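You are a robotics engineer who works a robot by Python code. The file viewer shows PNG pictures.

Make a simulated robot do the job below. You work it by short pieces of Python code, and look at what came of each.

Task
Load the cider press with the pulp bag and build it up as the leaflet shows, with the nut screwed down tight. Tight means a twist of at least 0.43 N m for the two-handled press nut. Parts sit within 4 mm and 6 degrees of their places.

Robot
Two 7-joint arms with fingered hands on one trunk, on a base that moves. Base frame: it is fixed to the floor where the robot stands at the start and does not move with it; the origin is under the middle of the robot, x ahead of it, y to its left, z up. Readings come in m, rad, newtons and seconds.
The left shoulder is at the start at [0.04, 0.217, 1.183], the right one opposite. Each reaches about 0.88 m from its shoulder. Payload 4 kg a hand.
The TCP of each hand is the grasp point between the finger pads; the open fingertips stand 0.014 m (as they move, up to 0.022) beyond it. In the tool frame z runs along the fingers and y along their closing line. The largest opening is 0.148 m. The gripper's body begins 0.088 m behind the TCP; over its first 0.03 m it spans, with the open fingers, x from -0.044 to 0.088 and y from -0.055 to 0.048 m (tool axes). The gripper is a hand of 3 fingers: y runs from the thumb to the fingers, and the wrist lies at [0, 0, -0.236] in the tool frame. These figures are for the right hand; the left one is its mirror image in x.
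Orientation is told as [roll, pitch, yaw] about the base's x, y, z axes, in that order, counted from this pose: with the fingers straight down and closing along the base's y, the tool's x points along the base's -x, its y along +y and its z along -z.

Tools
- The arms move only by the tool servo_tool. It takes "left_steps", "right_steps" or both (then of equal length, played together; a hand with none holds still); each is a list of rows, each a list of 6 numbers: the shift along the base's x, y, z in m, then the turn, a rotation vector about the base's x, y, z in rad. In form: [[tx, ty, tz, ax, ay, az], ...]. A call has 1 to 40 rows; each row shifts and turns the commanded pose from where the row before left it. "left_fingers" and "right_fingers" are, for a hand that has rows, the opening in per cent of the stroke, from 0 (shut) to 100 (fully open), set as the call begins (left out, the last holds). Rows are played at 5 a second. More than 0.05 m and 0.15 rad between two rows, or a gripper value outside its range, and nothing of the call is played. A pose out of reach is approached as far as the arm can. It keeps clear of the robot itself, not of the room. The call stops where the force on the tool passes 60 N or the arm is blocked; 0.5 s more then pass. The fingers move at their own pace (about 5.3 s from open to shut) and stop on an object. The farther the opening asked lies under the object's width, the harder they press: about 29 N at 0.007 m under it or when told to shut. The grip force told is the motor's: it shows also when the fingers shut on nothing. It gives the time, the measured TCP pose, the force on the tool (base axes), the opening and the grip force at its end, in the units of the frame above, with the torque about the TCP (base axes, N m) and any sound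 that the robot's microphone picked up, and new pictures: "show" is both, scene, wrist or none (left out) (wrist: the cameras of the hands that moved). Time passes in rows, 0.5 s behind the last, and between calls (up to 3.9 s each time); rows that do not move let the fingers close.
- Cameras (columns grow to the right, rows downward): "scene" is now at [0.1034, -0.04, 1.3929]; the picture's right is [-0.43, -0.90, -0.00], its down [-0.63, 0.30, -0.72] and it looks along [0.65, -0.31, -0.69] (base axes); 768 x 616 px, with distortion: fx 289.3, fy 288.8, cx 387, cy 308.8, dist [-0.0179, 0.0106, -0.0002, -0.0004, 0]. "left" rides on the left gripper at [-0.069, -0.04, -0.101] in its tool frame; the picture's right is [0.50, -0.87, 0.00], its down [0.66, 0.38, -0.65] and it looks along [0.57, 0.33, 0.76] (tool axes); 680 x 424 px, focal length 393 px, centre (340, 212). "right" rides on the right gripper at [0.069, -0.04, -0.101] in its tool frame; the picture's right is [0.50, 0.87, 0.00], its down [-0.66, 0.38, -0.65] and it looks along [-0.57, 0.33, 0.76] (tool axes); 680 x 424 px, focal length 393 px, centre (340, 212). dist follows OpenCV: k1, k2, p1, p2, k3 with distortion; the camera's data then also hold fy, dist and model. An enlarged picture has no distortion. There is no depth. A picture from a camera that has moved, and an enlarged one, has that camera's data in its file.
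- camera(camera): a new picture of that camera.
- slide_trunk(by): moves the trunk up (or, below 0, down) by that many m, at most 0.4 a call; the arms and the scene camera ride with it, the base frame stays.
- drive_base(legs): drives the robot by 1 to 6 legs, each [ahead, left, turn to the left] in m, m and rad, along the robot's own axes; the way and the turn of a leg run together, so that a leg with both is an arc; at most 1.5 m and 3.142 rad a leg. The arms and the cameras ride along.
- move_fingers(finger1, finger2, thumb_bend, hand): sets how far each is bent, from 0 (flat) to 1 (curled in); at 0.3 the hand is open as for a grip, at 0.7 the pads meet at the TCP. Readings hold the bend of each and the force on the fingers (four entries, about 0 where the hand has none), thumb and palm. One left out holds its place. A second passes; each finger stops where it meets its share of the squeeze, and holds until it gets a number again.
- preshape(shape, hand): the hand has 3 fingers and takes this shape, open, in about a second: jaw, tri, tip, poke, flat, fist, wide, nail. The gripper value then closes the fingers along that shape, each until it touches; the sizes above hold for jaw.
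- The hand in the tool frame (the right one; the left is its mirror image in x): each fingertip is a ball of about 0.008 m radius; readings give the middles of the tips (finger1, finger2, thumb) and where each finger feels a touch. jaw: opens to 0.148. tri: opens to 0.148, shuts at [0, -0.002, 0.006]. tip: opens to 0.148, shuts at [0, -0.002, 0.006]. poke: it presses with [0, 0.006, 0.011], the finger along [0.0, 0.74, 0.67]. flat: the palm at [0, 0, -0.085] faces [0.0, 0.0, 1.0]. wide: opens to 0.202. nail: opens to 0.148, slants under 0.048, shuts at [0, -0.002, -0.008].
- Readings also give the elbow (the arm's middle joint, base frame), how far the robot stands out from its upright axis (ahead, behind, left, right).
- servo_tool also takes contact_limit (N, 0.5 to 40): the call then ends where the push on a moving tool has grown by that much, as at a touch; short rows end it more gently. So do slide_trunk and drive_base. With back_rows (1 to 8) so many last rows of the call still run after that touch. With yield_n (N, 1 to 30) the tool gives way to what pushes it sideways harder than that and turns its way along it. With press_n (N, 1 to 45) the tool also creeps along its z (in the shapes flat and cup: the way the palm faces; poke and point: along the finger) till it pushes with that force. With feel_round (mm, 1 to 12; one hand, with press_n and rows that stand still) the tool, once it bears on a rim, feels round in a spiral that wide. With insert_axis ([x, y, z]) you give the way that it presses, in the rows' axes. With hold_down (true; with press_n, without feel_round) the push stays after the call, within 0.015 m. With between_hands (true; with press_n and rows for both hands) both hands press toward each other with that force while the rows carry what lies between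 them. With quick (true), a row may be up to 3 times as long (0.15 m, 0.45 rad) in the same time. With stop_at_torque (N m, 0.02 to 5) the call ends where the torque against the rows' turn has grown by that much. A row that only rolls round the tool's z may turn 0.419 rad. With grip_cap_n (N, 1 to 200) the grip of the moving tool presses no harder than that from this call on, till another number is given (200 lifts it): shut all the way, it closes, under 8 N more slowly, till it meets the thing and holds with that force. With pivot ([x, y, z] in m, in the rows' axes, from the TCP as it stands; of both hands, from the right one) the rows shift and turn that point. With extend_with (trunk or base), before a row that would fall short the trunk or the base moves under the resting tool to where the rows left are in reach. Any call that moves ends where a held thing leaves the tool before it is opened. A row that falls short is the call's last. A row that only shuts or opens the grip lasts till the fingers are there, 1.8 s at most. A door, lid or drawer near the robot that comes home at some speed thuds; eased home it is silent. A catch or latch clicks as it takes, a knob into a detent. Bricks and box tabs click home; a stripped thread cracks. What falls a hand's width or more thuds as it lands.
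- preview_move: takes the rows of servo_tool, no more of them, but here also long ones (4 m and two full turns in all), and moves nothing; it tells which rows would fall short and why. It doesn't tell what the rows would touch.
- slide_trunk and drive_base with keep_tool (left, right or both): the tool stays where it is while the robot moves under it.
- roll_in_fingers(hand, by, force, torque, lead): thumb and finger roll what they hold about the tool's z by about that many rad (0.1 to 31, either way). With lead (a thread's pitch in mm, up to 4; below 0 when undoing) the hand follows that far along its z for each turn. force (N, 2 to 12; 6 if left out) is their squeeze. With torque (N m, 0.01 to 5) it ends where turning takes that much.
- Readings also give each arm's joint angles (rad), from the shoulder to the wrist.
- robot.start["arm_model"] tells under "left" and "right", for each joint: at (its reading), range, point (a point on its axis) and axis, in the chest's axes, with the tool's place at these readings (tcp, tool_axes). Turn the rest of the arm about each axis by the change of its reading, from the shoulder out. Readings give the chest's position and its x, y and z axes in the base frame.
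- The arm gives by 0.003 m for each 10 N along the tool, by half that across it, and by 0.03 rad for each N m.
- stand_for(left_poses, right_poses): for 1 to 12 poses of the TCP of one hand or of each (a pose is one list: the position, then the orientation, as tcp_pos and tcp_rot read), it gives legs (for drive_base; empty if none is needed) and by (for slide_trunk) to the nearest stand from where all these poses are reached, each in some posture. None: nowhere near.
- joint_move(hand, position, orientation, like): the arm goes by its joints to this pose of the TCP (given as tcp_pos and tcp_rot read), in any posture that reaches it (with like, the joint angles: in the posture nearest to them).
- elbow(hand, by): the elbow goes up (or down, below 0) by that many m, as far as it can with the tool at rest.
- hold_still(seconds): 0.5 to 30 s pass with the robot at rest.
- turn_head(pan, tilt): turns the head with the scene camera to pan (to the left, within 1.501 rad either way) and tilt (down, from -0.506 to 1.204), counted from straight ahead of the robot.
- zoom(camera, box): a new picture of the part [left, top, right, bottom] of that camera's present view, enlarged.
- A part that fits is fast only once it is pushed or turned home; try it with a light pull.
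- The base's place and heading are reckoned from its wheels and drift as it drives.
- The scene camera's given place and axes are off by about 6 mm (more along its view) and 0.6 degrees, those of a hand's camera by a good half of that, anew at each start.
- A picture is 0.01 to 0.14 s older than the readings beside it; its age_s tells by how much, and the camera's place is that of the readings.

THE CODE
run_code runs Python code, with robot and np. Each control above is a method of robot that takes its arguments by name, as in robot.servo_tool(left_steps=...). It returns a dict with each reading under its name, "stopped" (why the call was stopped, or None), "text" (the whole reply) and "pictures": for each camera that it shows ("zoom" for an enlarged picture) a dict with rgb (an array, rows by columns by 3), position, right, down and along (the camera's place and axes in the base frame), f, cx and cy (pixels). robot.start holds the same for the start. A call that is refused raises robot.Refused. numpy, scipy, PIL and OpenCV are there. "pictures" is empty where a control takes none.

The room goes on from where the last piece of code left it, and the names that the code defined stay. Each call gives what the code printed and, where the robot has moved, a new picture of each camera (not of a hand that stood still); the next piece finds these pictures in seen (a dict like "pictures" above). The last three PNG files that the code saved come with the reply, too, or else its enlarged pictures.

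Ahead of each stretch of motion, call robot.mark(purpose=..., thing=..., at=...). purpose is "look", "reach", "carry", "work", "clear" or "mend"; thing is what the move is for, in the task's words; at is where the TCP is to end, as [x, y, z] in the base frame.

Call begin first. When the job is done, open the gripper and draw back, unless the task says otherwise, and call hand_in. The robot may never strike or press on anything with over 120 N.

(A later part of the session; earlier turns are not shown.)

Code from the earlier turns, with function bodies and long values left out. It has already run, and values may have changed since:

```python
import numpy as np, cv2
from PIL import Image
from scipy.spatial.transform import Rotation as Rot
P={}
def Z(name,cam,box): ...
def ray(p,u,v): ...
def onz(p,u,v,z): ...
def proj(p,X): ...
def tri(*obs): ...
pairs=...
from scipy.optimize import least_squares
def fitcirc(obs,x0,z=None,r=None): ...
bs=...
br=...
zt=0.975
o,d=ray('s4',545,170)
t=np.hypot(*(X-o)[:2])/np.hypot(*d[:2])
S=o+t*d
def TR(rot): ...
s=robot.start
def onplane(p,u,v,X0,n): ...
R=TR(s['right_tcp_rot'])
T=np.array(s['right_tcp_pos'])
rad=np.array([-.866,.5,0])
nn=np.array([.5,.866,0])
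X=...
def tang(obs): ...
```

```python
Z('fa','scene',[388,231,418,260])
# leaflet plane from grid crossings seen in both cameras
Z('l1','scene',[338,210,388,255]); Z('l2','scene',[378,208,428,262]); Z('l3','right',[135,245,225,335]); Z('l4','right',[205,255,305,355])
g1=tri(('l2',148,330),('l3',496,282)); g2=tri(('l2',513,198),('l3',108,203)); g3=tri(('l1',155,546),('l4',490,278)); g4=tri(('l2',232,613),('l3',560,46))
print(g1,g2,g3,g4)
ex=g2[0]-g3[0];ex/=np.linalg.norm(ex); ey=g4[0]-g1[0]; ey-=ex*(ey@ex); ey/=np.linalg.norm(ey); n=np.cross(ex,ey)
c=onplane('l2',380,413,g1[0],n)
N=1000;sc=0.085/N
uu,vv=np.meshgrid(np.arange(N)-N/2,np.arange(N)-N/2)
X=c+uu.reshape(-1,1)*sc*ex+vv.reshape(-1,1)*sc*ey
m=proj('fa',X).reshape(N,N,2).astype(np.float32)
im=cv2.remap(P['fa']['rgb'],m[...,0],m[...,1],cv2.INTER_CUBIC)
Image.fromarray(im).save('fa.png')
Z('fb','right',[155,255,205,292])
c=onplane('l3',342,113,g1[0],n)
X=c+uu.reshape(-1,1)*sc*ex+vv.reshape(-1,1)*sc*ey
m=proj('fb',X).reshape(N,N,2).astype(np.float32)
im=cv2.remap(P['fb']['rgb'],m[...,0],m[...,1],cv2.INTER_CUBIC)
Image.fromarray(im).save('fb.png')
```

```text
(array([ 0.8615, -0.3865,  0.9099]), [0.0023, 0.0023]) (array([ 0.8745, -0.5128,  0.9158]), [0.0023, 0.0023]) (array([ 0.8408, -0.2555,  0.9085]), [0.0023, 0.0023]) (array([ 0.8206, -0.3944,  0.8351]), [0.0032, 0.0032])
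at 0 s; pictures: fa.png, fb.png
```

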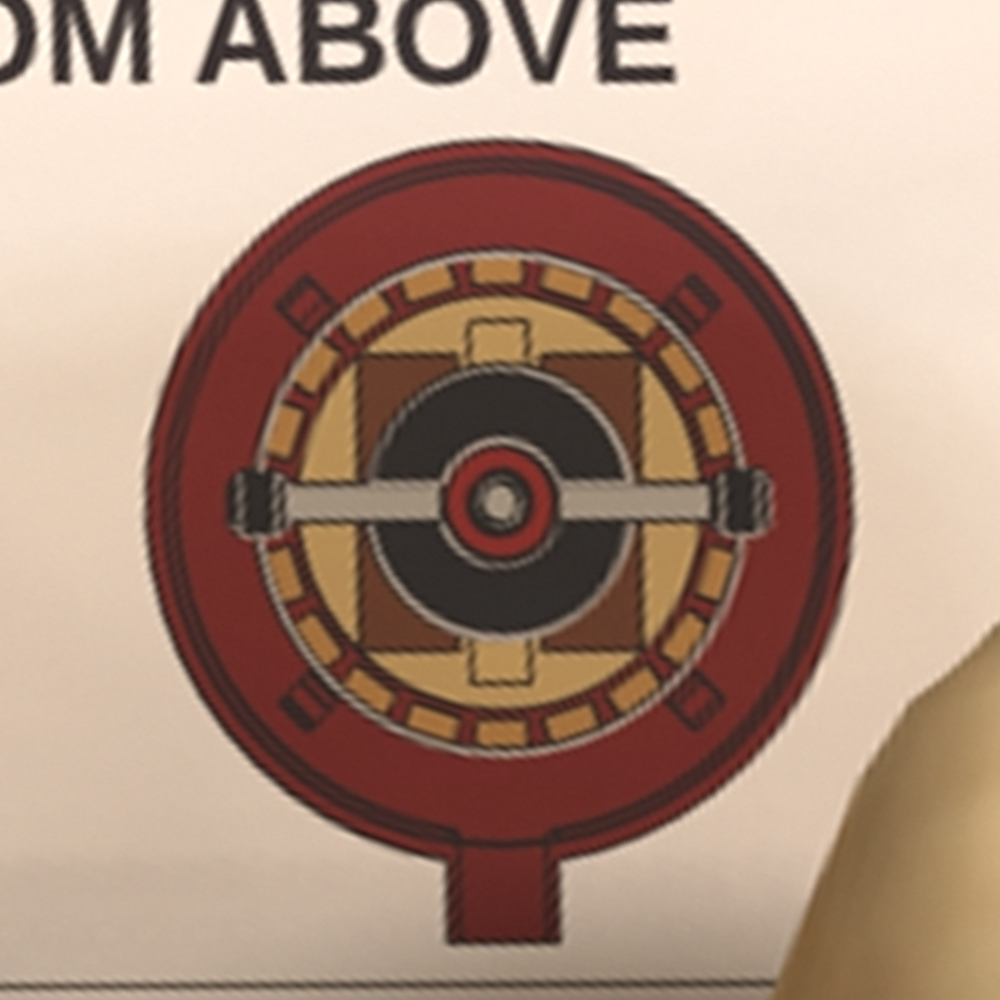

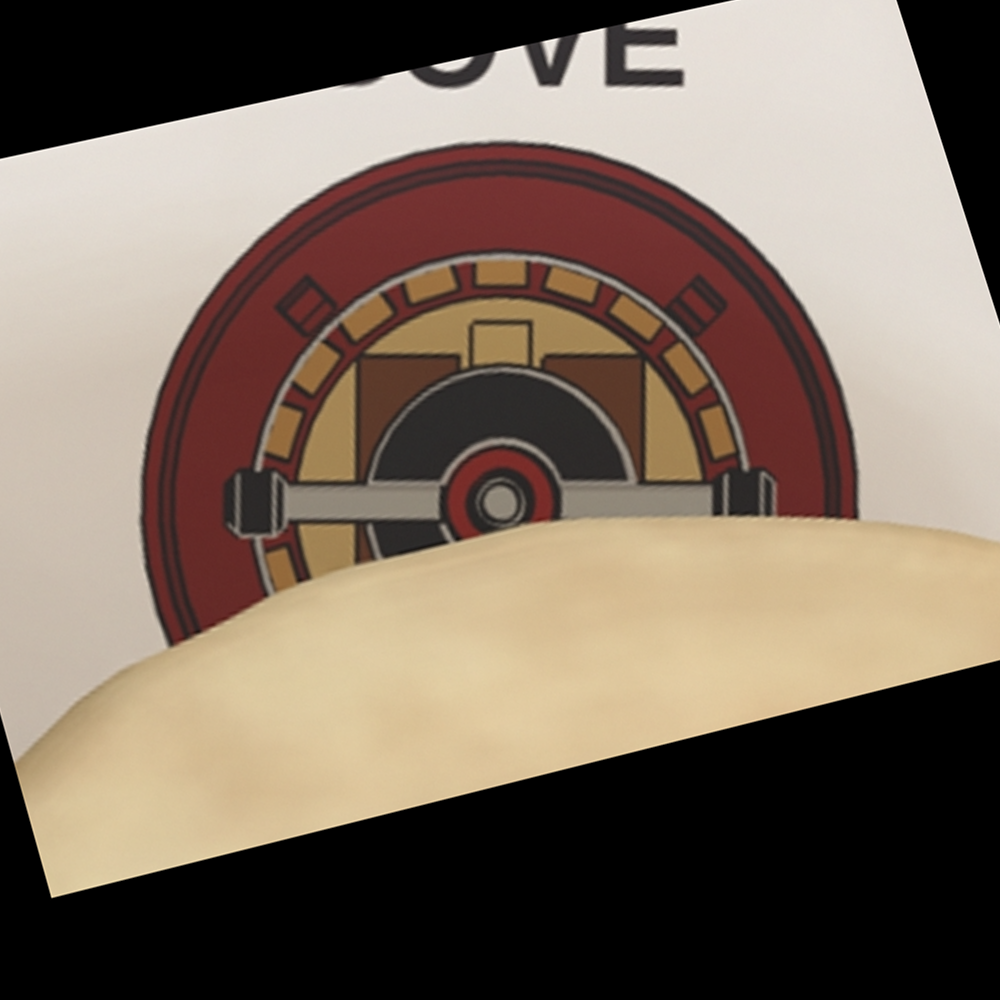

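```python
AM=robot.start['arm_model']
def fk(h,q,full=False):
    m=AM[h]; R=np.eye(3); t=np.zeros(3); pts=[]
    for i in range(7):
        a=np.array(m['axis'][i]);p=np.array(m['point'][i])
        pts.append(R@p+t)
        Ri=Rot.from_rotvec(a*(q[i]-m['at'][i])).as_matrix()
        t=R@(p-Ri@p)+t; R=R@Ri
    T=R@np.array(m['tcp'])+t; RR=R@np.array(m['tool_axes']).T
    return (T,RR,pts) if full else (T,RR)
def ik(h,T,RR,q0):
    lo,hi=np.array(AM[h]['range']).T
    def f(q):
        t,r=fk(h,q); return np.r_[(t-T)*10,Rot.from_matrix(r@RR.T).as_rotvec(),0.01*(q-q0)]
    s_=least_squares(f,np.clip(q0,lo+.06,hi-.06),bounds=(lo+.05,hi-.05)); return s_.x,np.linalg.norm(s_.fun[:6])
TH=0.18
ea=np.array([np.cos(TH),np.sin(TH),0]);el=np.array([-np.sin(TH),np.cos(TH),0]);ez=np.array([0,0,1.])
tg={'left':{'basket':(.558,-.313,.97),'presshi':(.552,-.802,1.23),'press':(.552,-.802,1.0),'h1':(.6,-.169,.865),'h2':(.605,-.478,.865),'nut':(.433,-.262,.86)},
    'right':{'bag':(.605,-.601,.92),'presshi':(.552,-.802,1.19),'press':(.552,-.802,1.0),'disc':(.466,-.5025,.85),'A':(.45,-.579,.86)}}
for a0,l0,dz in ((0.08,-0.69,0.0),(0.08,-0.69,0.08),(0.1,-0.69,0.1)):
    print(a0,l0,dz)
    for h in tg:
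        for n,(a,l,z) in tg[h].items():
            q,e=ik(h,np.array([a-a0,l-l0,z-1.1816-dz]),TR([0,0,0]),np.array(AM[h]['at']))
            print('  ',h,n,q.round(2),round(e,3))
def W(a,l,z): return list(a*ea+l*el+z*ez)+[0,0,0]
print(robot.stand_for(left_poses=[W(*v) for v in tg['left'].values()],right_poses=[W(*v) for v in tg['right'].values()])['text'])
```

```text
0.08 -0.69 0.0
   left basket [ 1.76  1.05 -1.77  1.72 -2.07  1.85 -1.5 ] 0.0
   left presshi [ 2.16 -0.22 -1.62  0.8  -1.88  2.33 -1.35] 0.0
   left press [ 1.7  -0.09 -1.59  1.3  -2.05  1.92 -0.8 ] 0.0
   left h1 [ 1.5   1.03 -1.75  1.13 -1.98  1.6  -1.95] 0.0
   left h2 [ 1.49  0.65 -1.71  1.59 -2.14  1.66 -1.12] 0.0
   left nut [ 1.54  1.4  -1.85  2.06 -2.18  1.56 -1.35] 0.0
   right bag [-1.1   2.52  0.84  2.09 -1.71  0.26  2.95] 1.722
   right presshi [-1.05  2.52  1.57  1.73 -1.72  1.89  2.12] 0.262
   right press [-1.1   2.52  1.08  1.97 -1.64  1.2   2.45] 0.254
   right disc [-1.1   2.52  0.8   2.35  1.   -0.21  0.6 ] 2.547
   right A [-1.1   2.52  0.75  2.31 -1.62  0.22  2.95] 1.911
0.08 -0.69 0.08
   left basket [ 1.58  1.05 -1.77  1.7  -2.09  1.66 -1.41] 0.0
   left presshi [ 1.99 -0.14 -1.56  1.08 -1.92  2.14 -1.06] 0.0
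   left press [ 1.55 -0.09 -1.64  1.31 -2.14  1.81 -0.74] 0.0
   left h1 [ 1.3   0.97 -1.69  1.01 -1.93  1.43 -1.94] 0.0
   left h2 [ 1.34  0.61 -1.73  1.5  -2.18  1.52 -1.09] 0.0
   left nut [ 1.36  1.32 -1.91  1.96 -2.21  1.3  -1.22] 0.0
   right bag [-1.1   2.52  0.72  2.13  1.14 -0.21  0.3 ] 2.133
   right presshi [-1.1   2.52  1.42  1.83 -1.7   1.69  2.24] 0.204
   right press [-1.1   2.52  0.8   2.05 -1.68  0.75  2.65] 0.419
   right disc [-1.1   2.52  0.69  2.35  0.83 -0.18  0.69] 3.009
   right A [-1.1   2.52  0.63  2.36  0.88 -0.2   0.61] 2.381
0.1 -0.69 0.1
   left basket [ 1.54  1.08 -1.78  1.78 -2.11  1.61 -1.35] 0.0
   left presshi [ 1.95 -0.11 -1.52  1.23 -1.93  2.11 -0.92] 0.0
   left press [ 1.51 -0.08 -1.65  1.4  -2.18  1.8  -0.65] 0.0
   left h1 [ 1.26  1.01 -1.69  1.09 -1.93  1.37 -1.87] 0.0
   left h2 [ 1.3   0.64 -1.74  1.56 -2.22  1.48 -1.02] 0.0
   left nut [ 1.32  1.34 -1.94  1.98 -2.25  1.23 -1.16] 0.0
   right bag [-1.1   2.52  0.69  2.16  1.08 -0.2   0.36] 2.196
   right presshi [-1.1   2.52  1.38  1.91 -1.7   1.66  2.31] 0.166
   right press [-1.1   2.52  0.73  2.11 -1.74  0.67  2.75] 0.444
   right disc [-1.1   2.52  0.66  2.38  0.78 -0.18  0.73] 3.12
   right A [-1.1   2.52  0.59  2.38  0.82 -0.2   0.66] 2.501
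legs: None
by: None
at 0 s; pictures: scene
```

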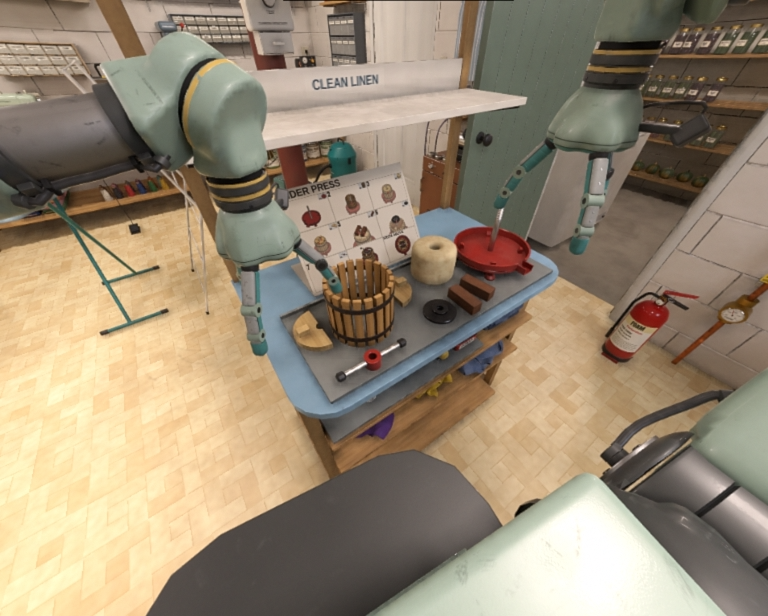

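```python
for h in tg:
    for n,v in tg[h].items():
        r=robot.stand_for(**{h+'_poses':[W(*v)]}); print(h,n,r['legs'],r['by'])
    r=robot.stand_for(**{h+'_poses':[W(*v) for v in tg[h].values()]}); print(h,'all',r['legs'],r['by'])
qn=np.array(AM['left']['at'])
print(fk('right',qn))
for n,(a,l,z) in tg['right'].items():
    q,e=ik('right',np.array([a-.09,l+.69,z-1.1816-.08]),TR([0,0,0]),qn*np.array([1,1,1,1,1,1,-1.]))
    print(n,q.round(2),round(e,3))
```

```text
left basket [[0.15, -0.225, 0.0]] 0.0
left presshi [[0.225, -0.675, 0.0]] 0.1
left press [[0.225, -0.675, 0.0]] 0.0
left h1 [[0.075, -0.075, 0.0], [0.0, 0.0, -0.262]] 0.0
left h2 [[0.15, -0.3, 0.0], [0.0, 0.0, -0.262]] 0.0
left nut [[0.075, -0.075, 0.0]] 0.0
left all [[0.225, -0.675, 0.0], [0.0, 0.0, -0.262]] 0.0
right bag [[0.15, -0.225, 0.0]] 0.0
right presshi [[0.15, -0.3, 0.0], [0.0, 0.0, 0.262]] 0.1
right press [[0.15, -0.225, 0.0], [0.0, 0.0, 0.262]] 0.0
right disc [[0.075, 0.0, 0.0]] 0.0
right A [[0.075, 0.0, 0.0]] 0.0
right all [[0.15, -0.3, 0.0], [0.0, 0.0, 0.262]] 0.1
(array([ 0.44243424,  0.03716042, -0.06831927]), array([[ 1.00000895e+00, -1.50800747e-03,  6.25942994e-03],
       [-1.52572103e-03, -1.00000426e+00, -5.48607299e-04],
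       [ 6.26528592e-03,  5.25663903e-04, -1.00001230e+00]]))
bag [ 1.3  -0.07 -1.48  1.13 -2.46  1.88  2.16] 0.0
presshi [ 1.79  0.49 -1.36  1.73 -2.18  2.34  2.  ] 0.0
press [ 1.36  0.52 -1.37  1.85 -2.45  2.12  2.15] 0.0
disc [ 1.06 -0.27 -1.53  1.27 -2.72  1.94  2.46] 0.0
A [ 1.03 -0.05 -1.5   1.63 -2.81  2.08  2.49] 0.0
at 0 s; pictures: scene
```

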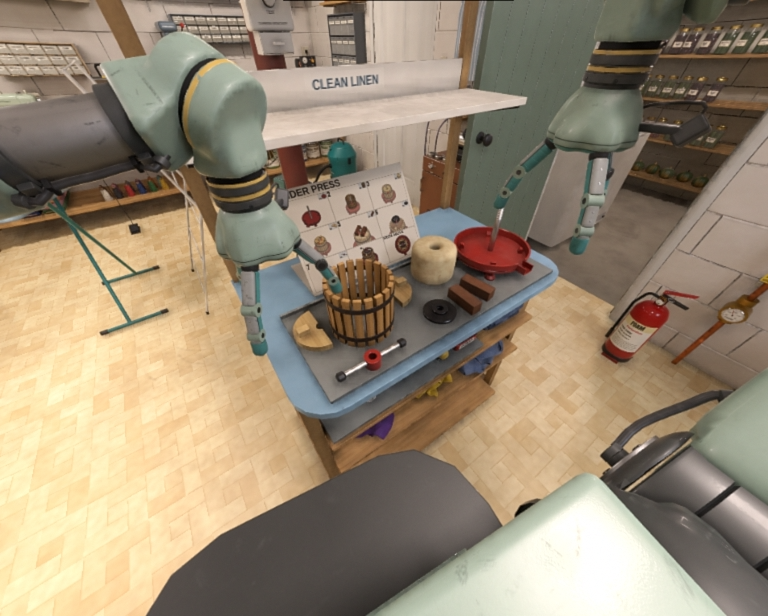

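```python
def show(r,h='left'):
    global last
    last=r
    print('t',r['t'],'stopped',r['stopped'])
    for k in ('tcp_pos','tcp_rot','ft_force','moment','opening','gripper_force','bend','finger forces','fingertips','joint angles','elbow'):
        if h+'_'+k in r: print(' ',k,np.round(r[h+'_'+k],4).tolist())
    for k in r:
        if k not in robot.start: print(' ',k,r[k])
    print('  chest',r.get('chest position'),r.get('robot x, y, heading'))
robot.mark(purpose='reach',thing='slatted basket',at=[0.605,-0.208,0.97])
r=robot.slide_trunk(by=0.09,keep_tool='left'); show(r)
r=robot.drive_base(legs=[[0.152,-0.671,0.183]],keep_tool='left'); show(r)
r=robot.turn_head(pan=0.1,tilt=0.8); print(r['text']); last=r
```

```text
t 2.2 stopped None
  tcp_pos [0.4522, -0.0376, 1.1091]
  tcp_rot [0.002, 0.003, 0.004]
  ft_force [0.2, 0.7, -0.2]
  moment [0.0, 0.01, 0.0]
  opening 0.1479
  gripper_force 0.0
  bend [0.3, 0.3, 0.3]
  finger forces [0.0, 0.0, 0.0, 0.0, 0.1, 0.1]
  fingertips [[-0.0723, 0.0404, 0.0054], [0.0713, 0.0406, 0.0057], [0.0003, -0.0821, 0.0057]]
  joint angles [1.731, 0.147, -1.548, 1.656, -2.049, 1.958, -0.696]
  elbow [0.4017, 0.2372, 1.331]
  chest [0.005, -0.0025, 1.2722] [-0.0009, 0.0013, -0.003]
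t 16.4 stopped None
  tcp_pos [0.4571, -0.0283, 1.1091]
  tcp_rot [0.002, 0.003, -0.018]
  ft_force [0.1, -0.7, -0.1]
  moment [-0.01, 0.03, 0.01]
  opening 0.1479
  gripper_force 0.2
  bend [0.3, 0.3, 0.3]
  finger forces [0.0, 0.1, 0.0, 0.0, 0.0, 0.0]
  fingertips [[-0.0723, 0.0404, 0.0054], [0.0713, 0.0406, 0.0057], [0.0003, -0.0821, 0.0057]]
  joint angles [1.963, 1.56, -1.728, 1.731, -2.346, 2.264, -2.395]
  elbow [0.1864, -0.0543, 1.2819]
  chest [0.2114, -0.641, 1.2726] [0.2062, -0.6464, 0.166]
t: 17.8
left_tcp_pos: [0.4574, -0.0282, 1.1092]
left_tcp_rot: [0.002, 0.003, -0.018]
left_ft_force: [-0.6, 0.1, -0.5]
left_moment: [0.03, -0.02, -0.01]
left_opening: 0.1479
left_gripper_force: 0.1
left_shape: jaw
left_bend: [0.3, 0.3, 0.3]
left_finger forces: [0.1, 0.0, 0.0, 0.1, 0.0, 0.0]
left_fingertips: [[-0.0723, 0.0404, 0.0054], [0.0713, 0.0406, 0.0057], [0.0003, -0.0821, 0.0057]]
left_joint angles: [1.963, 1.56, -1.728, 1.731, -2.346, 2.264, -2.395]
left_elbow: [0.1864, -0.0543, 1.2819]
right_tcp_pos: [0.6312, -1.0124, 1.2909]
right_tcp_rot: [-0.001, 0.001, 0.163]
right_ft_force: [-0.1, -0.6, 0.2]
right_moment: [-0.03, -0.03, 0.02]
right_opening: 0.148
right_gripper_force: 0.0
right_shape: jaw
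right_bend: [0.3, 0.3, 0.3]
right_finger forces: [0.0, 0.0, 0.0, 0.0, 0.0, 0.0]
right_fingertips: [[0.0714, 0.0413, 0.0064], [-0.0707, 0.0412, 0.0065], [0.0001, -0.0824, 0.0068]]
right_joint angles: [-0.093, 2.171, 0.363, 1.768, -1.618, 2.04, 1.257]
right_elbow: [0.3804, -1.1318, 1.4859]
trunk travel left (down, up): [-0.443, 0.063]
robot x, y, heading: [0.2061, -0.6463, 0.166]
stands out: [0.44, 0.276, 0.653, 0.589]
chest position: [0.2117, -0.641, 1.2726]
chest axes: [[0.9866, 0.1633, -0.0026], [-0.1633, 0.9866, -0.0005], [0.0024, 0.0009, 1.0]]
head pan, tilt: [0.099, 0.799]
at 18 s; pictures: scene, right, left
```

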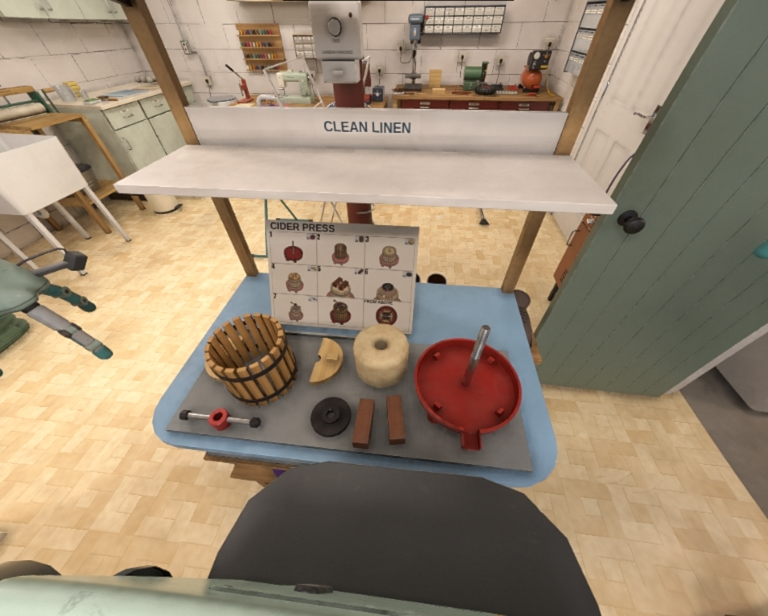

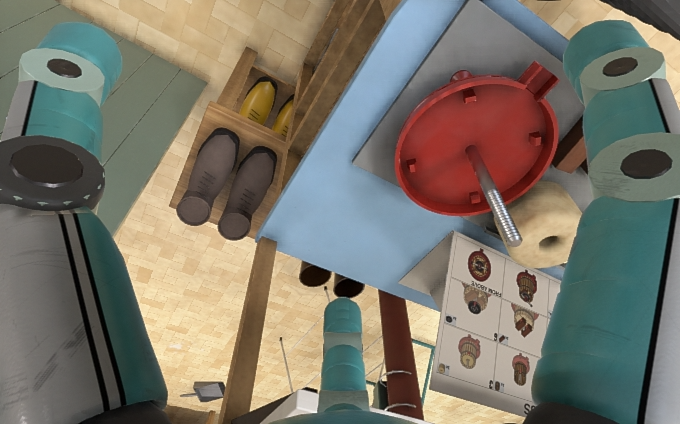

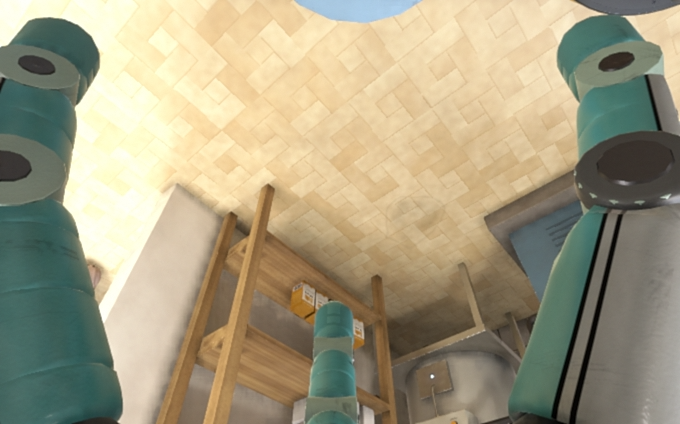

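```python
P['S0']=seen['scene'];P['R0']=seen['right'];P['L0']=seen['left']
Z('S1','scene',[405,318,535,455])
Z('R1','right',[385,55,575,165])
Z('R2','right',[440,165,585,275])
print({a:b for a,b in P['S1'].items() if a!='rgb'})
```

```text
{'position': array([ 0.3135, -0.6151,  1.4806]), 'right': array([ 2.611e-01, -9.653e-01,  2.000e-04]), 'down': array([-0.6938, -0.1878, -0.6953]), 'along': array([ 0.6712,  0.1814, -0.7188]), 'f': 1285.4, 'cx': 12.7, 'cy': -41.1, 'age_s': 0.11}
at 18 s; pictures: 049_zoom.png, 050_zoom.png, 051_zoom.png
```

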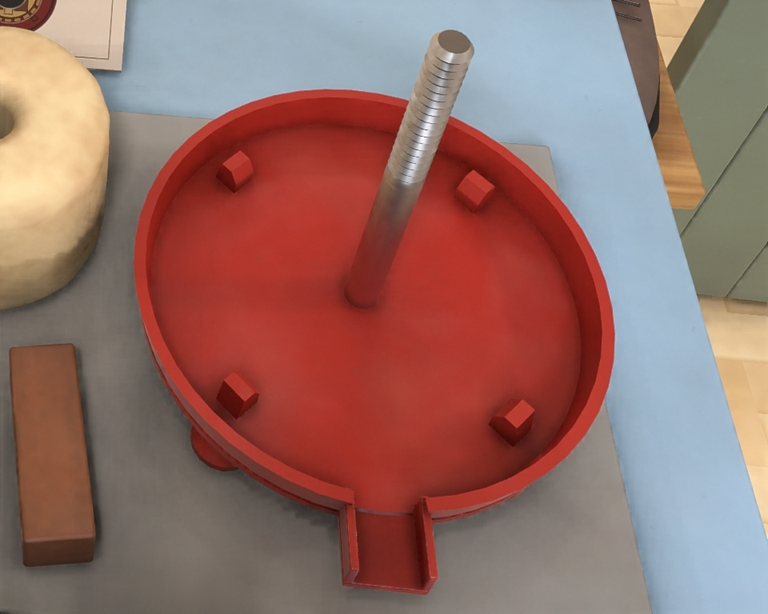

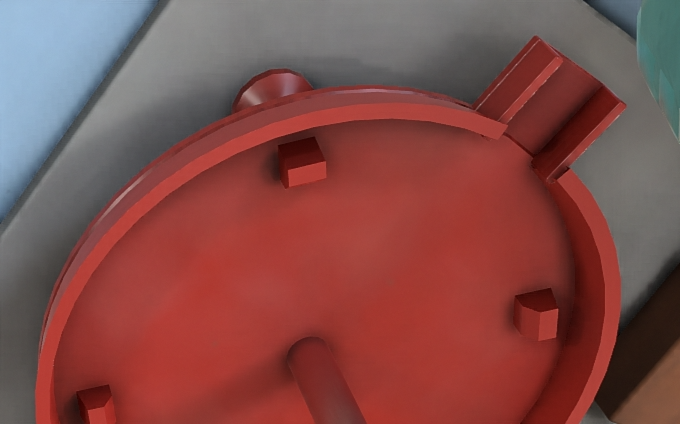

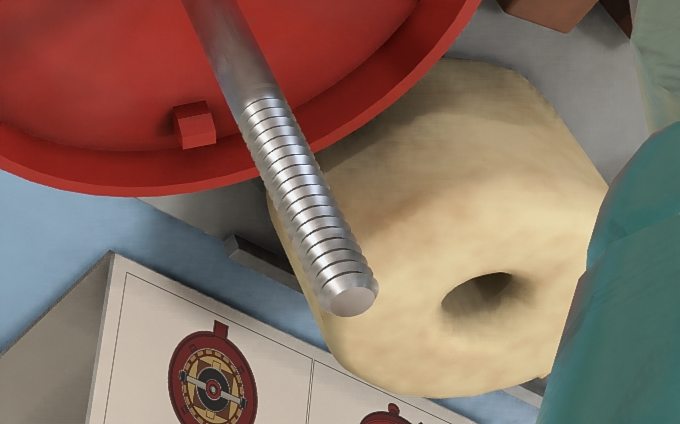

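```python
Z('S2','scene',[300,375,420,455])
Z('S3','scene',[172,305,305,440])
Z('S4','scene',[300,315,420,400])
```

```text
at 18 s; pictures: 052_zoom.png, 053_zoom.png, 054_zoom.png
```

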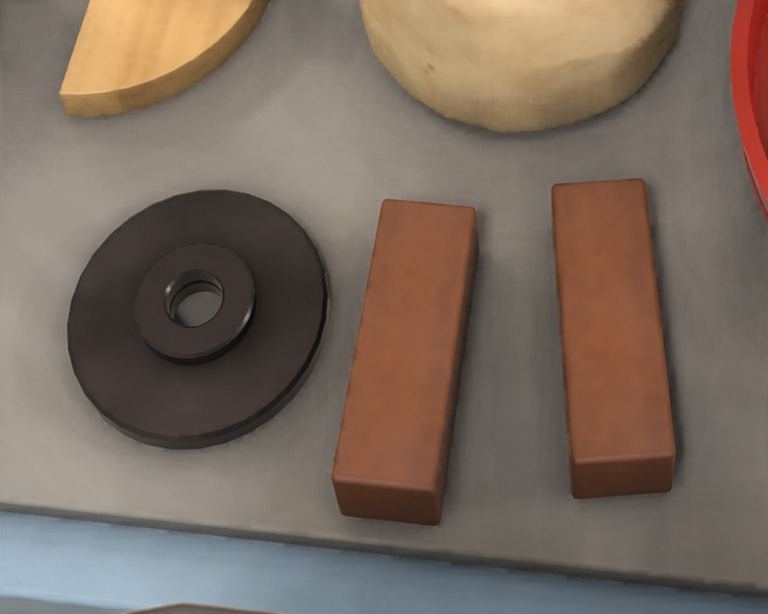

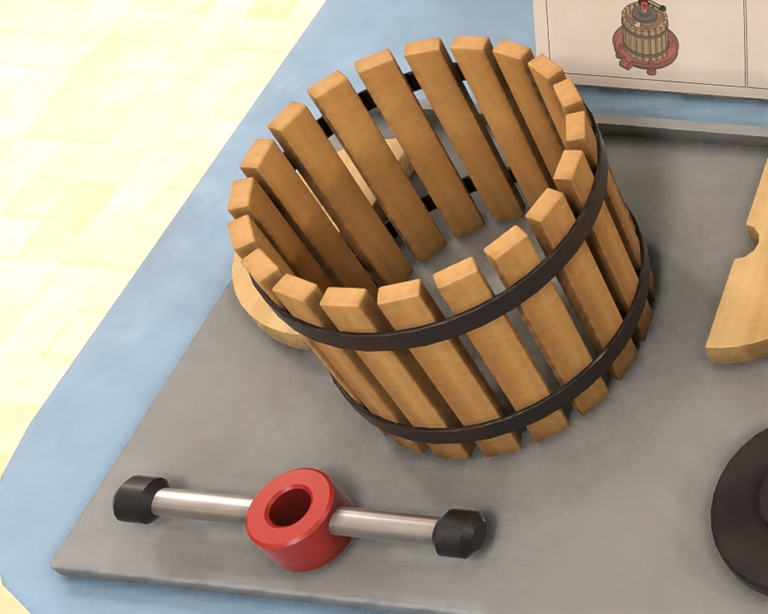

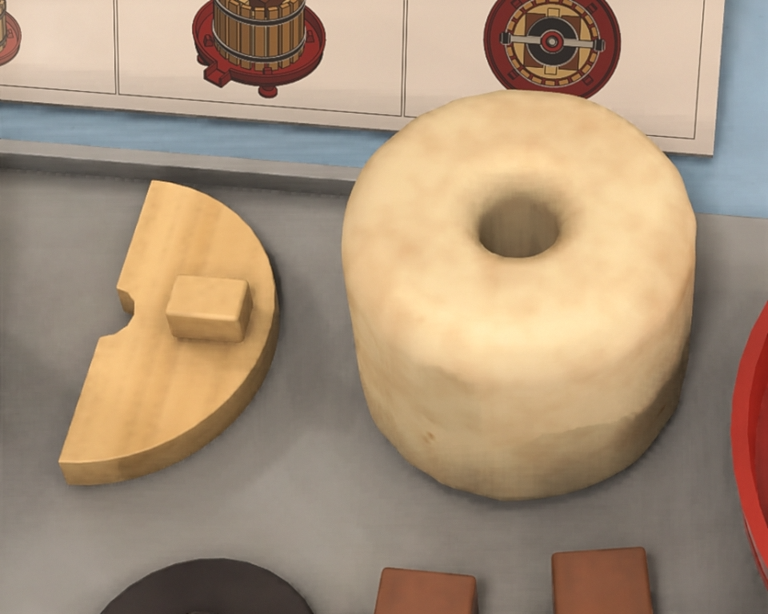

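```python
Z('S5','scene',[268,285,368,335])
Z('S6','scene',[458,318,502,368])
Z('S7','scene',[0,245,130,390])
```

```text
at 18 s; pictures: 055_zoom.png, 056_zoom.png, 057_zoom.png
```

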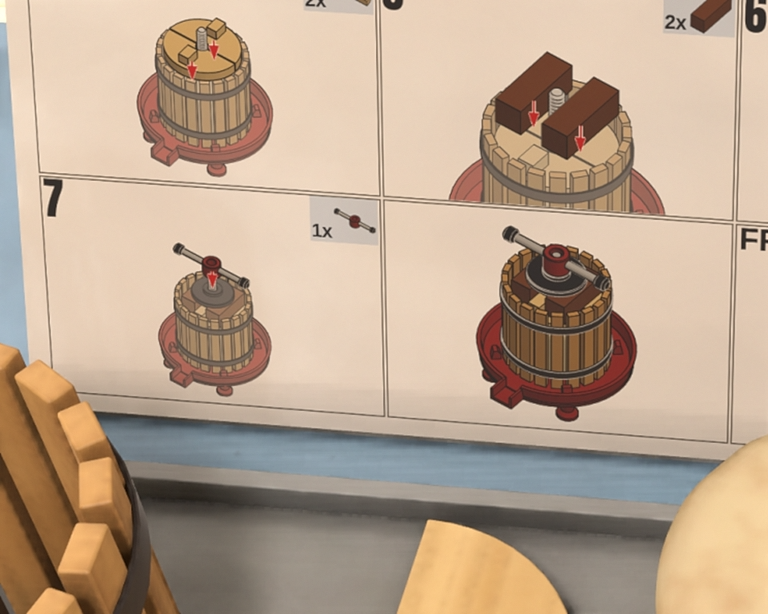

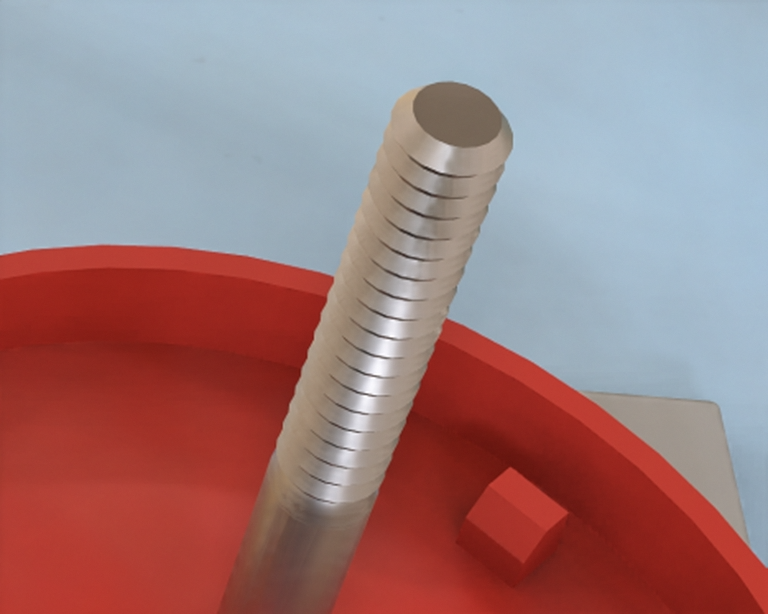

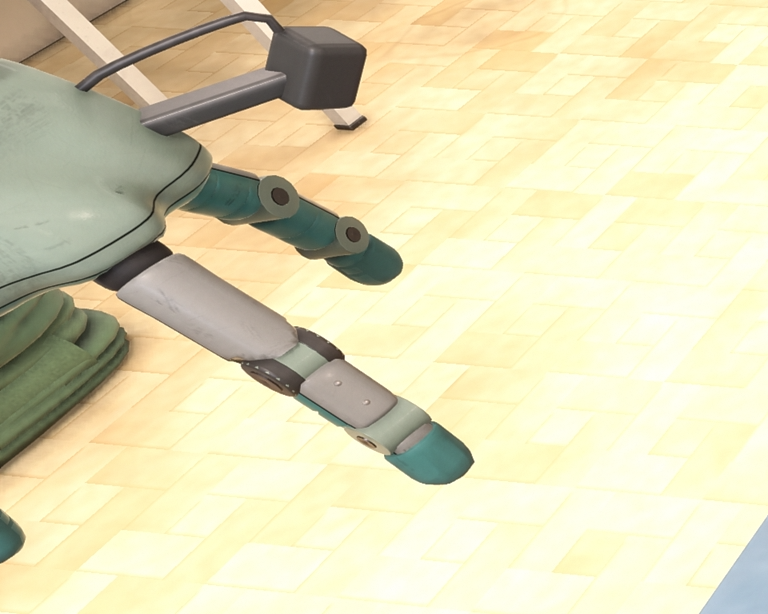

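```python
OBS={}  # name -> list of (pic,u,v,sigma_px)
def add(n,*o):
    OBS.setdefault(n,[]).extend(o)
for k,(a,b) in pairs.items(): add(k,('s1',*a),('r1',*b))
for k,v in {'A fl':(383,199),'A fr':(475,208),'A nr':(440,487),'A nl':(333,477),'A nl b':(341,515),'A nr b':(440,525),'B fl':(552,184),'B fr':(645,178),'B nr':(675,454),'B nl':(571,461),'B nl b':(573,499),'B nr b':(671,491),'disc top':(194,299)}.items(): add(k,('S2',*v))
add('nut top',('s2',517,371),('r2',398,105),('S3',290,506))
add('knob+',('s2',330,493),('r2',497,129),('S3',140,499))
add('knob-',('s2',689,291),('r2',288,61),('S3',459,533))
add('h2 near',('s6',623,321),('r3',630,158),('S4',59,462))
add('h2 near b',('s6',620,347),('r3',631,138),('S4',68,484))
add('h2 far',('r3',553,342),('S4',152,180))
add('k2 ni',('s6',600,212),('r3',534,251),('S4',165,316))
add('k2 no',('s6',644,196),('r3',478,237),('S4',240,320))
add('k2 fi',('s6',577,192),('r3',526,278),('S4',177,275))
add('k2 fo',('s6',622,176),('r3',471,264),('S4',249,279))
add('spot',('s1',210,98),('r3',316,124),('S4',429,437))
add('sp top',('S6',457,114),('R2',352,302))
add('sp base',('S1',362,292),('R1',311,358),('s3',352,354))
add('spout L',('S1',350,571),('R1',623,104),('s3',584,481))
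add('spout R',('S1',432,580),('R1',559,56),('s3',631,454))
add('lf c',('S4',714,154),('R2',113,251))
add('lf i',('S4',695,138),('R2',127,273))
add('g4',('S4',403,116),('R2',312,360),('l2',232,613),('l3',560,46))
add('g3',('l1',155,546),('l4',490,278),('S5',382,198))
add('g1',('l2',148,330),('l3',496,282),('S5',734,221))
add('mat c',('s5',140,337),('r2',558,97),('S3',51,566))
add('shelf R',('s4',688,192),('S0',617,205))
OLD={'s0','s1','s2','s3','s4','s5','s6','r0','r1','r2','r3','l1','l2','l3','l4','h1','h2','b1'}
CAM={k:('right' if k in('r0','r1','r2','r3','l3','l4','R0','R1','R2') else 'scene') for k in P}; CAM['L0']='left'
def tips(r,h): return np.array(r[h+'_tcp_pos'])+np.array(r[h+'_fingertips'])@TR(r[h+'_tcp_rot']).T
KN=[] # known points: pic,u,v,X,sigma(m)
tl=tips(last,'left'); KN+=[('S7',375,262,tl[0],.0015),('S7',438,455,tl[2],.0015)]
tl=tips(s,'left'); KN+=[('h2',320,543,tl[1],.0015),('h2',568,351,tl[2],.0015)]
tl=tips(s,'right'); KN+=[('h1',318,548,tl[0],.0015),('h1',91,421,tl[1],.0015)]
CI={'scene':0,'right':6,'left':12}
def cray(pn,u,v,c):
    p=P[pn]; o,d=ray(p,u,v); Rc=np.array([p['right'],p['down'],p['along']]).T
    i=CI[CAM[pn]]; o=o+Rc@c[i:i+3]; d=d+np.cross(Rc@c[i+3:i+6],d)
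    if pn in OLD:
        cs,sn=np.cos(c[20]),np.sin(c[20]); Rz=np.array([[cs,-sn,0],[sn,cs,0],[0,0,1]]); c0=np.array([.6,-.45,0])
        o=Rz@(o-c0)+c0+np.array([c[18],c[19],0]); d=Rz@d
    return o,d/np.linalg.norm(d)
def ctri(obs,c=None,res=False):
    c=CAL if c is None else c
    A=np.zeros((3,3));b=np.zeros(3);Rr=[]
    for p,u,v in obs:
        o,d=cray(p,u,v,c); M=np.eye(3)-np.outer(d,d); A+=M;b+=M@o;Rr.append((o,M))
    X=np.linalg.solve(A,b); e=[M@(X-o) for o,M in Rr]
    return (X,np.concatenate(e)) if res else (X.round(4),[round(float(np.linalg.norm(k))*1000,1) for k in e])
SIG=np.array([.004,.004,.006,.007,.007,.007]+[.0025,.0025,.003,.005,.005,.005]*2+[.03,.03,.05])
def bares(c):
    e=[c/SIG];X={}
    for n,o in OBS.items():
        if len(o)<2: continue
        X[n],r_=ctri(o,c,True); e.append(r_/(0.0007 if n!='shelf R' else .004))
    for p,u,v,Xk,sg in KN:
        o,d=cray(p,u,v,c); e.append(np.cross(Xk-o,d)/sg)
    e.append((X['sp top']-X['sp base'])[:2]/0.0008)
    zb=np.array([X[k][2] for k in('A nl b','A nr b','B nl b','B nr b','h2 near b','mat c')]); e.append((zb-zb.mean())/.001)
    zb=np.array([X[k][2] for k in('A nl','A nr','B nl','B nr','A fl','A fr','B fl','B fr')]); e.append((zb-zb.mean())/.0007)
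    e.append([(X['knob+'][2]-X['knob-'][2])/.001,(X['h2 near'][2]-X['h2 far'][2])/.001,(X['g1'][2]-X['g3'][2])/.001])
    return np.concatenate(e)
def BA(pr=True):
    global CAL,PT
    so=least_squares(bares,np.zeros(21),loss='soft_l1',x_scale=SIG); CAL=so.x
    print('cal',CAL.round(4).tolist(),'rms',np.sqrt(np.mean(so.fun**2)).round(2))
    print('sd',np.sqrt(np.diag(np.linalg.inv(so.jac.T@so.jac))).round(4).tolist())
    PT={n:ctri(o)[0] for n,o in OBS.items() if len(o)>1}
    if pr:
        for n,o in OBS.items():
            if len(o)>1: print(n,*ctri(o))
    print([round(float(np.linalg.norm(np.cross(Xk-cray(p,u,v,CAL)[0],cray(p,u,v,CAL)[1])))*1000,1) for p,u,v,Xk,sg in KN])
BA()
```

```text
cal [0.006, -0.0025, 0.0039, -0.0042, -0.0094, 0.0028, -0.0078, 0.0036, -0.0023, 0.0019, 0.0016, 0.0019, -0.0, -0.0, -0.0, 0.0, -0.0, -0.0, -0.0024, -0.0007, -0.005] rms 0.52
sd [0.0016, 0.0014, 0.0014, 0.002, 0.0022, 0.0017, 0.0027, 0.0019, 0.0016, 0.0024, 0.0028, 0.0017, 0.0025, 0.0025, 0.003, 0.005, 0.005, 0.005, 0.0012, 0.0018, 0.0014]
A nl [ 0.5056 -0.4882  0.8586] [0.3, 0.6, 0.4]
A nr [ 0.5114 -0.5215  0.8582] [0.5, 1.3, 0.9]
A fl [ 0.6004 -0.4723  0.8594] [0.5, 0.2, 0.3]
A fr [ 0.6054 -0.5053  0.86  ] [0.3, 0.1, 0.3]
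A nl b [ 0.5042 -0.4881  0.8276] [0.4, 0.4, 0.0]
A nr b [ 0.5099 -0.5208  0.8273] [0.2, 0.5, 0.4]
B nl [ 0.5301 -0.5615  0.8599] [0.2, 0.5, 0.5]
B nr [ 0.5419 -0.5932  0.8588] [0.5, 0.5, 0.1]
B fl [ 0.622  -0.5295  0.859 ] [0.4, 0.3, 0.4]
B fr [ 0.6333 -0.5611  0.8591] [0.2, 0.2, 0.0]
B nl b [ 0.5294 -0.562   0.8284] [0.1, 0.1, 0.0]
B nr b [ 0.5412 -0.5931  0.826 ] [0.4, 0.3, 0.1]
disc top [ 0.5543 -0.4161  0.8449] [0.5, 0.2, 0.4]
nut top [ 0.4776 -0.1827  0.8581] [0.1, 0.2, 0.2]
knob+ [ 0.4633 -0.101   0.8487] [0.3, 0.4, 0.1]
knob- [ 0.4903 -0.2644  0.8485] [0.0, 0.1, 0.1]
h2 near [ 0.6155 -0.3343  0.8459] [0.8, 0.8, 0.2]
h2 near b [ 0.6165 -0.3338  0.8275] [0.6, 0.3, 0.3]
h2 far [ 0.7523 -0.3119  0.8445] [0.2, 0.2]
k2 ni [ 0.6788 -0.354   0.8624] [0.7, 0.5, 0.7]
k2 no [ 0.6854 -0.3824  0.8598] [0.8, 0.7, 0.2]
k2 fi [ 0.6981 -0.3503  0.8627] [1.0, 0.3, 0.7]
k2 fo [ 0.7036 -0.3789  0.8612] [0.6, 0.6, 0.5]
spot [ 0.6504 -0.4739  0.8691] [0.2, 0.0, 0.2]
sp top [ 0.6976 -0.7008  1.0716] [0.3, 0.3]
sp base [ 0.6965 -0.7005  0.8682] [0.8, 1.0, 0.9]
spout L [ 0.5493 -0.7065  0.8816] [1.0, 0.5, 0.7]
spout R [ 0.5547 -0.7412  0.8819] [0.9, 0.4, 0.9]
lf c [ 0.8514 -0.5423  0.817 ] [0.3, 0.3]
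lf i [ 0.8522 -0.5327  0.8256] [0.4, 0.4]
g4 [ 0.8318 -0.3997  0.8251] [1.4, 0.0, 1.6, 1.0]
g3 [ 0.8519 -0.2592  0.9016] [0.2, 0.5, 0.5]
g1 [ 0.8744 -0.3924  0.9012] [0.4, 0.7, 0.3]
mat c [ 0.4288 -0.0645  0.826 ] [0.6, 0.3, 0.4]
shelf R [ 0.873  -0.8725  1.2452] [0.5, 0.5]
[0.7, 1.3, 0.2, 3.6, 0.8, 0.3]
at 18 s; pictures: none, as the robot has not moved
```

```python
ray0=ray
def conz(p,u,v,z):
    o,d=cray(p,u,v,CAL); return o+d*(z-o[2])/d[2]
onz=conz
def cproj(pn,X):
    p=dict(P[pn]); Rc=np.array([p['right'],p['down'],p['along']]).T; i=CI[CAM[pn]]; c=CAL
    o=p['position']+Rc@c[i:i+3]; Rn=Rot.from_rotvec(Rc@c[i+3:i+6]).as_matrix()@Rc
    if pn in OLD:
        Rz=Rot.from_rotvec([0,0,c[20]]).as_matrix(); c0=np.array([.6,-.45,0]); o=Rz@(o-c0)+c0+np.array([c[18],c[19],0]); Rn=Rz@Rn
    p['position']=o;p['right'],p['down'],p['along']=Rn.T
    return proj(p,X)
def Z(name,cam,box):
    r=robot.zoom(camera=cam,box=[int(round(b)) for b in box]); P[name]=r['pictures']['zoom']; CAM[name]=cam; return P[name]
def keep(name,cam):
    P[name]=seen[cam]; CAM[name]=cam
def snap(name,cam):
    P[name]=robot.camera(camera=cam)['pictures'][cam]; CAM[name]=cam
bS=[(345,297),(399,292),(456,272),(507,242),(546,206),(569,167),(576,129),(567,95),(545,68),(512,50),(471,43),(424,47),(374,61),(327,86),(286,118),(257,156),(241,196),(242,235),(261,267),(297,289)]
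b,e=fitcirc([('s6',bs),('r2',br),('S3',bS)],[.6,-.2,.97,.07]); print(b,e)
az=np.array([np.degrees(np.arctan2(*(conz('S3',u,v,b[2])-b[:3])[1::-1])) for u,v in bS]); print((az%18).round(1))
def tang(obs):
    A=[];bb=[]
    for p,u,v,sg in obs:
        o,d=cray(p,u,v,CAL); n=np.array([-d[1],d[0]]);n/=np.linalg.norm(n)
        A.append([n[0],n[1],sg]);bb.append(n@o[:2])
    A=np.array(A);bb=np.array(bb);x=np.linalg.lstsq(A,bb,rcond=None)[0];return x.round(4),(A@x-bb).round(4)
bagT=[('b1',168,260,1),('b1',161,390,1),('b1',580,270,-1),('b1',556,410,-1),('r3',385,230,1),('r3',362,300,1),('r3',75,178,-1),('r3',125,103,-1),('S4',345,280,1),('S4',362,380,1),('S4',696,260,-1),('S4',688,360,-1)]
print('bag',tang(bagT), ctri([('b1',390,192),('r3',200,288),('S4',520,218),('R2',490,305)]))
def wrap(a): return (a+np.pi)%(2*np.pi)-np.pi
YAW=last['left_tcp_rot'][2]
def pos(): return np.array(last['left_tcp_pos'])
def upd(r):
    global last,YAW
    last=r; return r
def curyaw():
    # unwrapped by joint 7
    y=last['left_tcp_rot'][2]; ref=last['left_joint angles'][6]+1.4
    return ref+wrap(y-ref)
def plan(wps,yaw=None,v=0.035,w=0.14,rnd=0.04,yspan=(0,1),tilt=(0,0),nmin=2,start=None):
    pts=np.array([pos() if start is None else start]+[np.array(x,float) for x in wps])
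    path=[pts[0]]
    for i in range(1,len(pts)-1):
        a,b_,c=pts[i-1:i+2]; la=np.linalg.norm(b_-a);lc=np.linalg.norm(c-b_)
        r_=rnd[i-1] if isinstance(rnd,(list,tuple)) else rnd
        p0=b_+(a-b_)*min(r_/la,.5);p2=b_+(c-b_)*min(r_/lc,.5)
        for t in np.linspace(0,1,15): path.append((1-t)**2*p0+2*t*(1-t)*b_+t*t*p2)
    path.append(pts[-1]); path=np.array(path)
    sl=np.r_[0,np.cumsum(np.linalg.norm(np.diff(path,axis=0),axis=1)+1e-9)]; L=sl[-1]
    y0=curyaw(); y1=y0 if yaw is None else yaw; rp0=np.array(last['left_tcp_rot'][:2])
    for n in range(nmin,200):
        k=np.arange(n)+.5; vel=np.minimum(1,np.minimum(k,n-k)/2.5); u=np.r_[0,np.cumsum(vel)]/vel.sum()
        X=np.stack([np.interp(u*L,sl,path[:,j]) for j in range(3)],1)
        uy=np.clip((u-yspan[0])/(yspan[1]-yspan[0]),0,1)
        Rs=Rot.from_euler('xyz',np.c_[rp0+np.outer(uy,np.array(tilt)-rp0),y0+(y1-y0)*uy])
        rows=np.c_[np.diff(X,axis=0),(Rs[1:]*Rs[:-1].inv()).as_rotvec()]
        if np.linalg.norm(rows[:,:3],axis=1).max()<=v and np.linalg.norm(rows[:,3:],axis=1).max()<=w: break
    return rows.tolist()
def go(wps,yaw=None,v=0.035,w=0.14,rnd=0.04,yspan=(0,1),tilt=(0,0),nmin=2,pre=True,quiet=False,**kw):
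    rows=plan(wps,yaw,v,w,rnd,yspan,tilt,nmin)
    assert len(rows)<=40,len(rows)
    r=robot.servo_tool(left_steps=rows,**kw); upd(r)
    if not quiet: show(r)
    return r
rows=plan([[0.59,-0.18,1.09],[b[0],b[1],1.035]],yaw=np.radians(140)); print(len(rows))
pv=robot.preview_move(left_steps=rows); print(pv['text'], pv.keys())
```

```text
[ 0.6103 -0.2103  0.9772  0.0769] 0.0007
[12.8 12.2 12.5 12.6 12.1 11.3 10.8 11.1 11.6 11.9 11.8 11.9 12.6 13.2
 13.6 13.8 13.8 13.9 13.5 13.4]
bag (array([ 0.7161, -0.4907,  0.0669]), array([-0.0002,  0.0001,  0.0001,  0.0009, -0.0008,  0.    , -0.0001,
       -0.001 ,  0.0002,  0.0007,  0.0002,  0.0001])) (array([ 0.7134, -0.492 ,  0.9291]), [0.6, 1.3, 0.4, 1.3])
20
every row is in reach
left fingertips at the last pose, as now bent (base frame): [[0.529, -0.197, 1.031], [0.638, -0.288, 1.03], [0.663, -0.148, 1.031]] dict_keys(['stopped', 'text', 'every row is in reach', 'left fingertips at the last pose, as now bent (base frame)', 'pictures'])
at 18 s; pictures: scene
```

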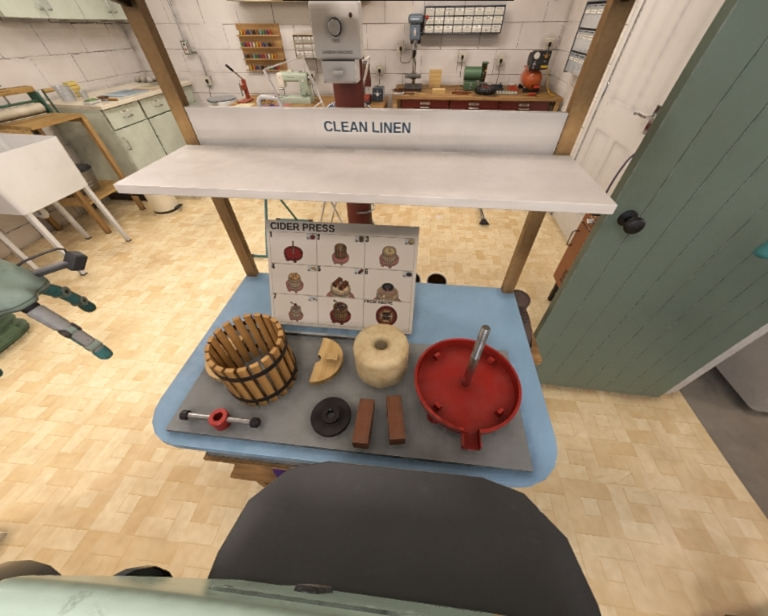

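```python
robot.mark(purpose='reach',thing='slatted basket',at=[0.610,-0.210,0.968])
upd(robot.preshape(shape='wide',hand='left'))
r=go([[0.59,-0.18,1.09],[b[0],b[1],1.04]],yaw=np.radians(129.5))
```

```text
t 23.7 stopped None
  tcp_pos [0.61, -0.2124, 1.0404]
  tcp_rot [0.001, -0.006, 2.26]
  ft_force [0.5, -0.5, -0.4]
  moment [-0.04, 0.0, -0.01]
  opening 0.2018
  gripper_force 0.1
  bend [0.04, 0.04, 0.0]
  finger forces [0.0, 0.1, 0.0, 0.0, 0.1, 0.1]
  fingertips [[-0.0962, 0.0551, -0.0117], [0.0958, 0.0552, -0.0124], [0.0003, -0.1086, -0.0129]]
  joint angles [1.484, 1.073, -1.438, 1.822, -2.265, 2.009, 0.604]
  elbow [0.3616, -0.087, 1.2604]
  left joints allow a turn about the tool's z of [3.665, -2.793]
  chest [0.2115, -0.6406, 1.2733] [0.2061, -0.6463, 0.166]
at 24 s; pictures: scene, left
```

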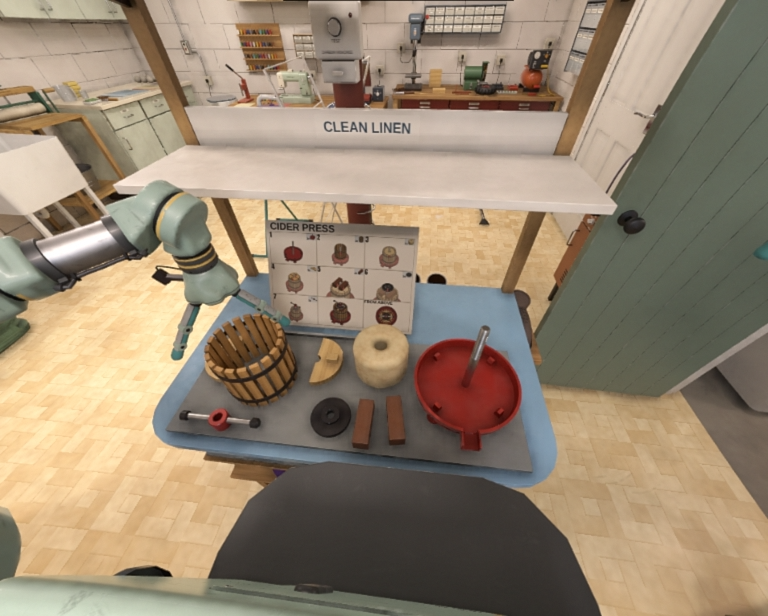

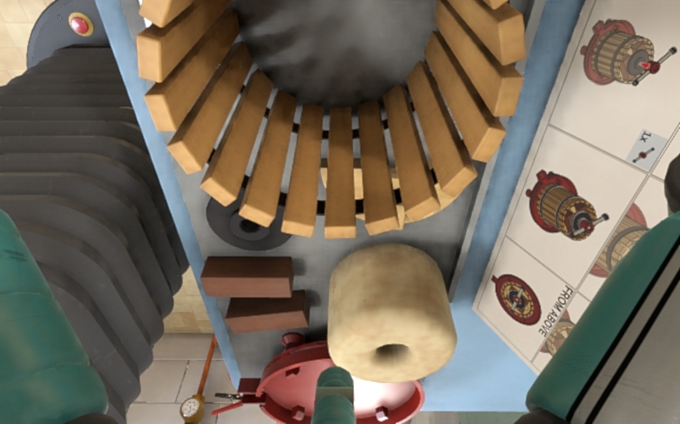

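```python
keep('L1','left'); ST1=last
Z('L1a','left',[190,190,410,345])
Z('L1b','left',[440,100,660,350])
Z('S8','scene',[160,285,300,370])
print(cproj('S8',tips(last,'left')).round(0))
for n in PT:
    for pn in ('L1a','L1b'):
        q=cproj(pn,PT[n])[0]
        if 0<q[0]<680 and 0<q[1]<424: print(pn,n,q.round(0))
```

```text
[[ 93. 457.]
 [683. 276.]
 [375.  74.]]
L1a A nl [ 81. 234.]
L1a A nr [ 99. 285.]
L1a A fl [320. 236.]
L1b A fl [ 23. 299.]
L1a A fr [324. 289.]
L1b A fr [ 26. 332.]
L1a A nl b [ 97. 177.]
L1a A nr b [113. 228.]
L1a B nl [145. 348.]
L1a B nr [172. 387.]
L1a B fl [357. 325.]
L1b B fl [ 46. 354.]
L1a B fr [374. 368.]
L1b B fr [ 57. 381.]
L1a B nl b [158. 291.]
L1a B nr b [184. 328.]
L1a disc top [213.  95.]
L1b h2 near [ 77. 116.]
L1b h2 near b [80. 96.]
L1b h2 far [336. 115.]
L1a k2 ni [583.  42.]
L1b k2 ni [186. 179.]
L1a k2 no [580. 101.]
L1b k2 no [185. 215.]
L1a k2 fi [641.  42.]
L1b k2 fi [222. 179.]
L1a k2 fo [633. 102.]
L1b k2 fo [217. 216.]
L1a spot [442. 271.]
L1b spot [ 99. 321.]
L1b lf c [333. 349.]
L1b lf i [341. 351.]
L1b g4 [392. 226.]
L1b g3 [636. 122.]
L1b g1 [512. 319.]
at 24 s; pictures: 063_zoom.png, 064_zoom.png, 065_zoom.png
```

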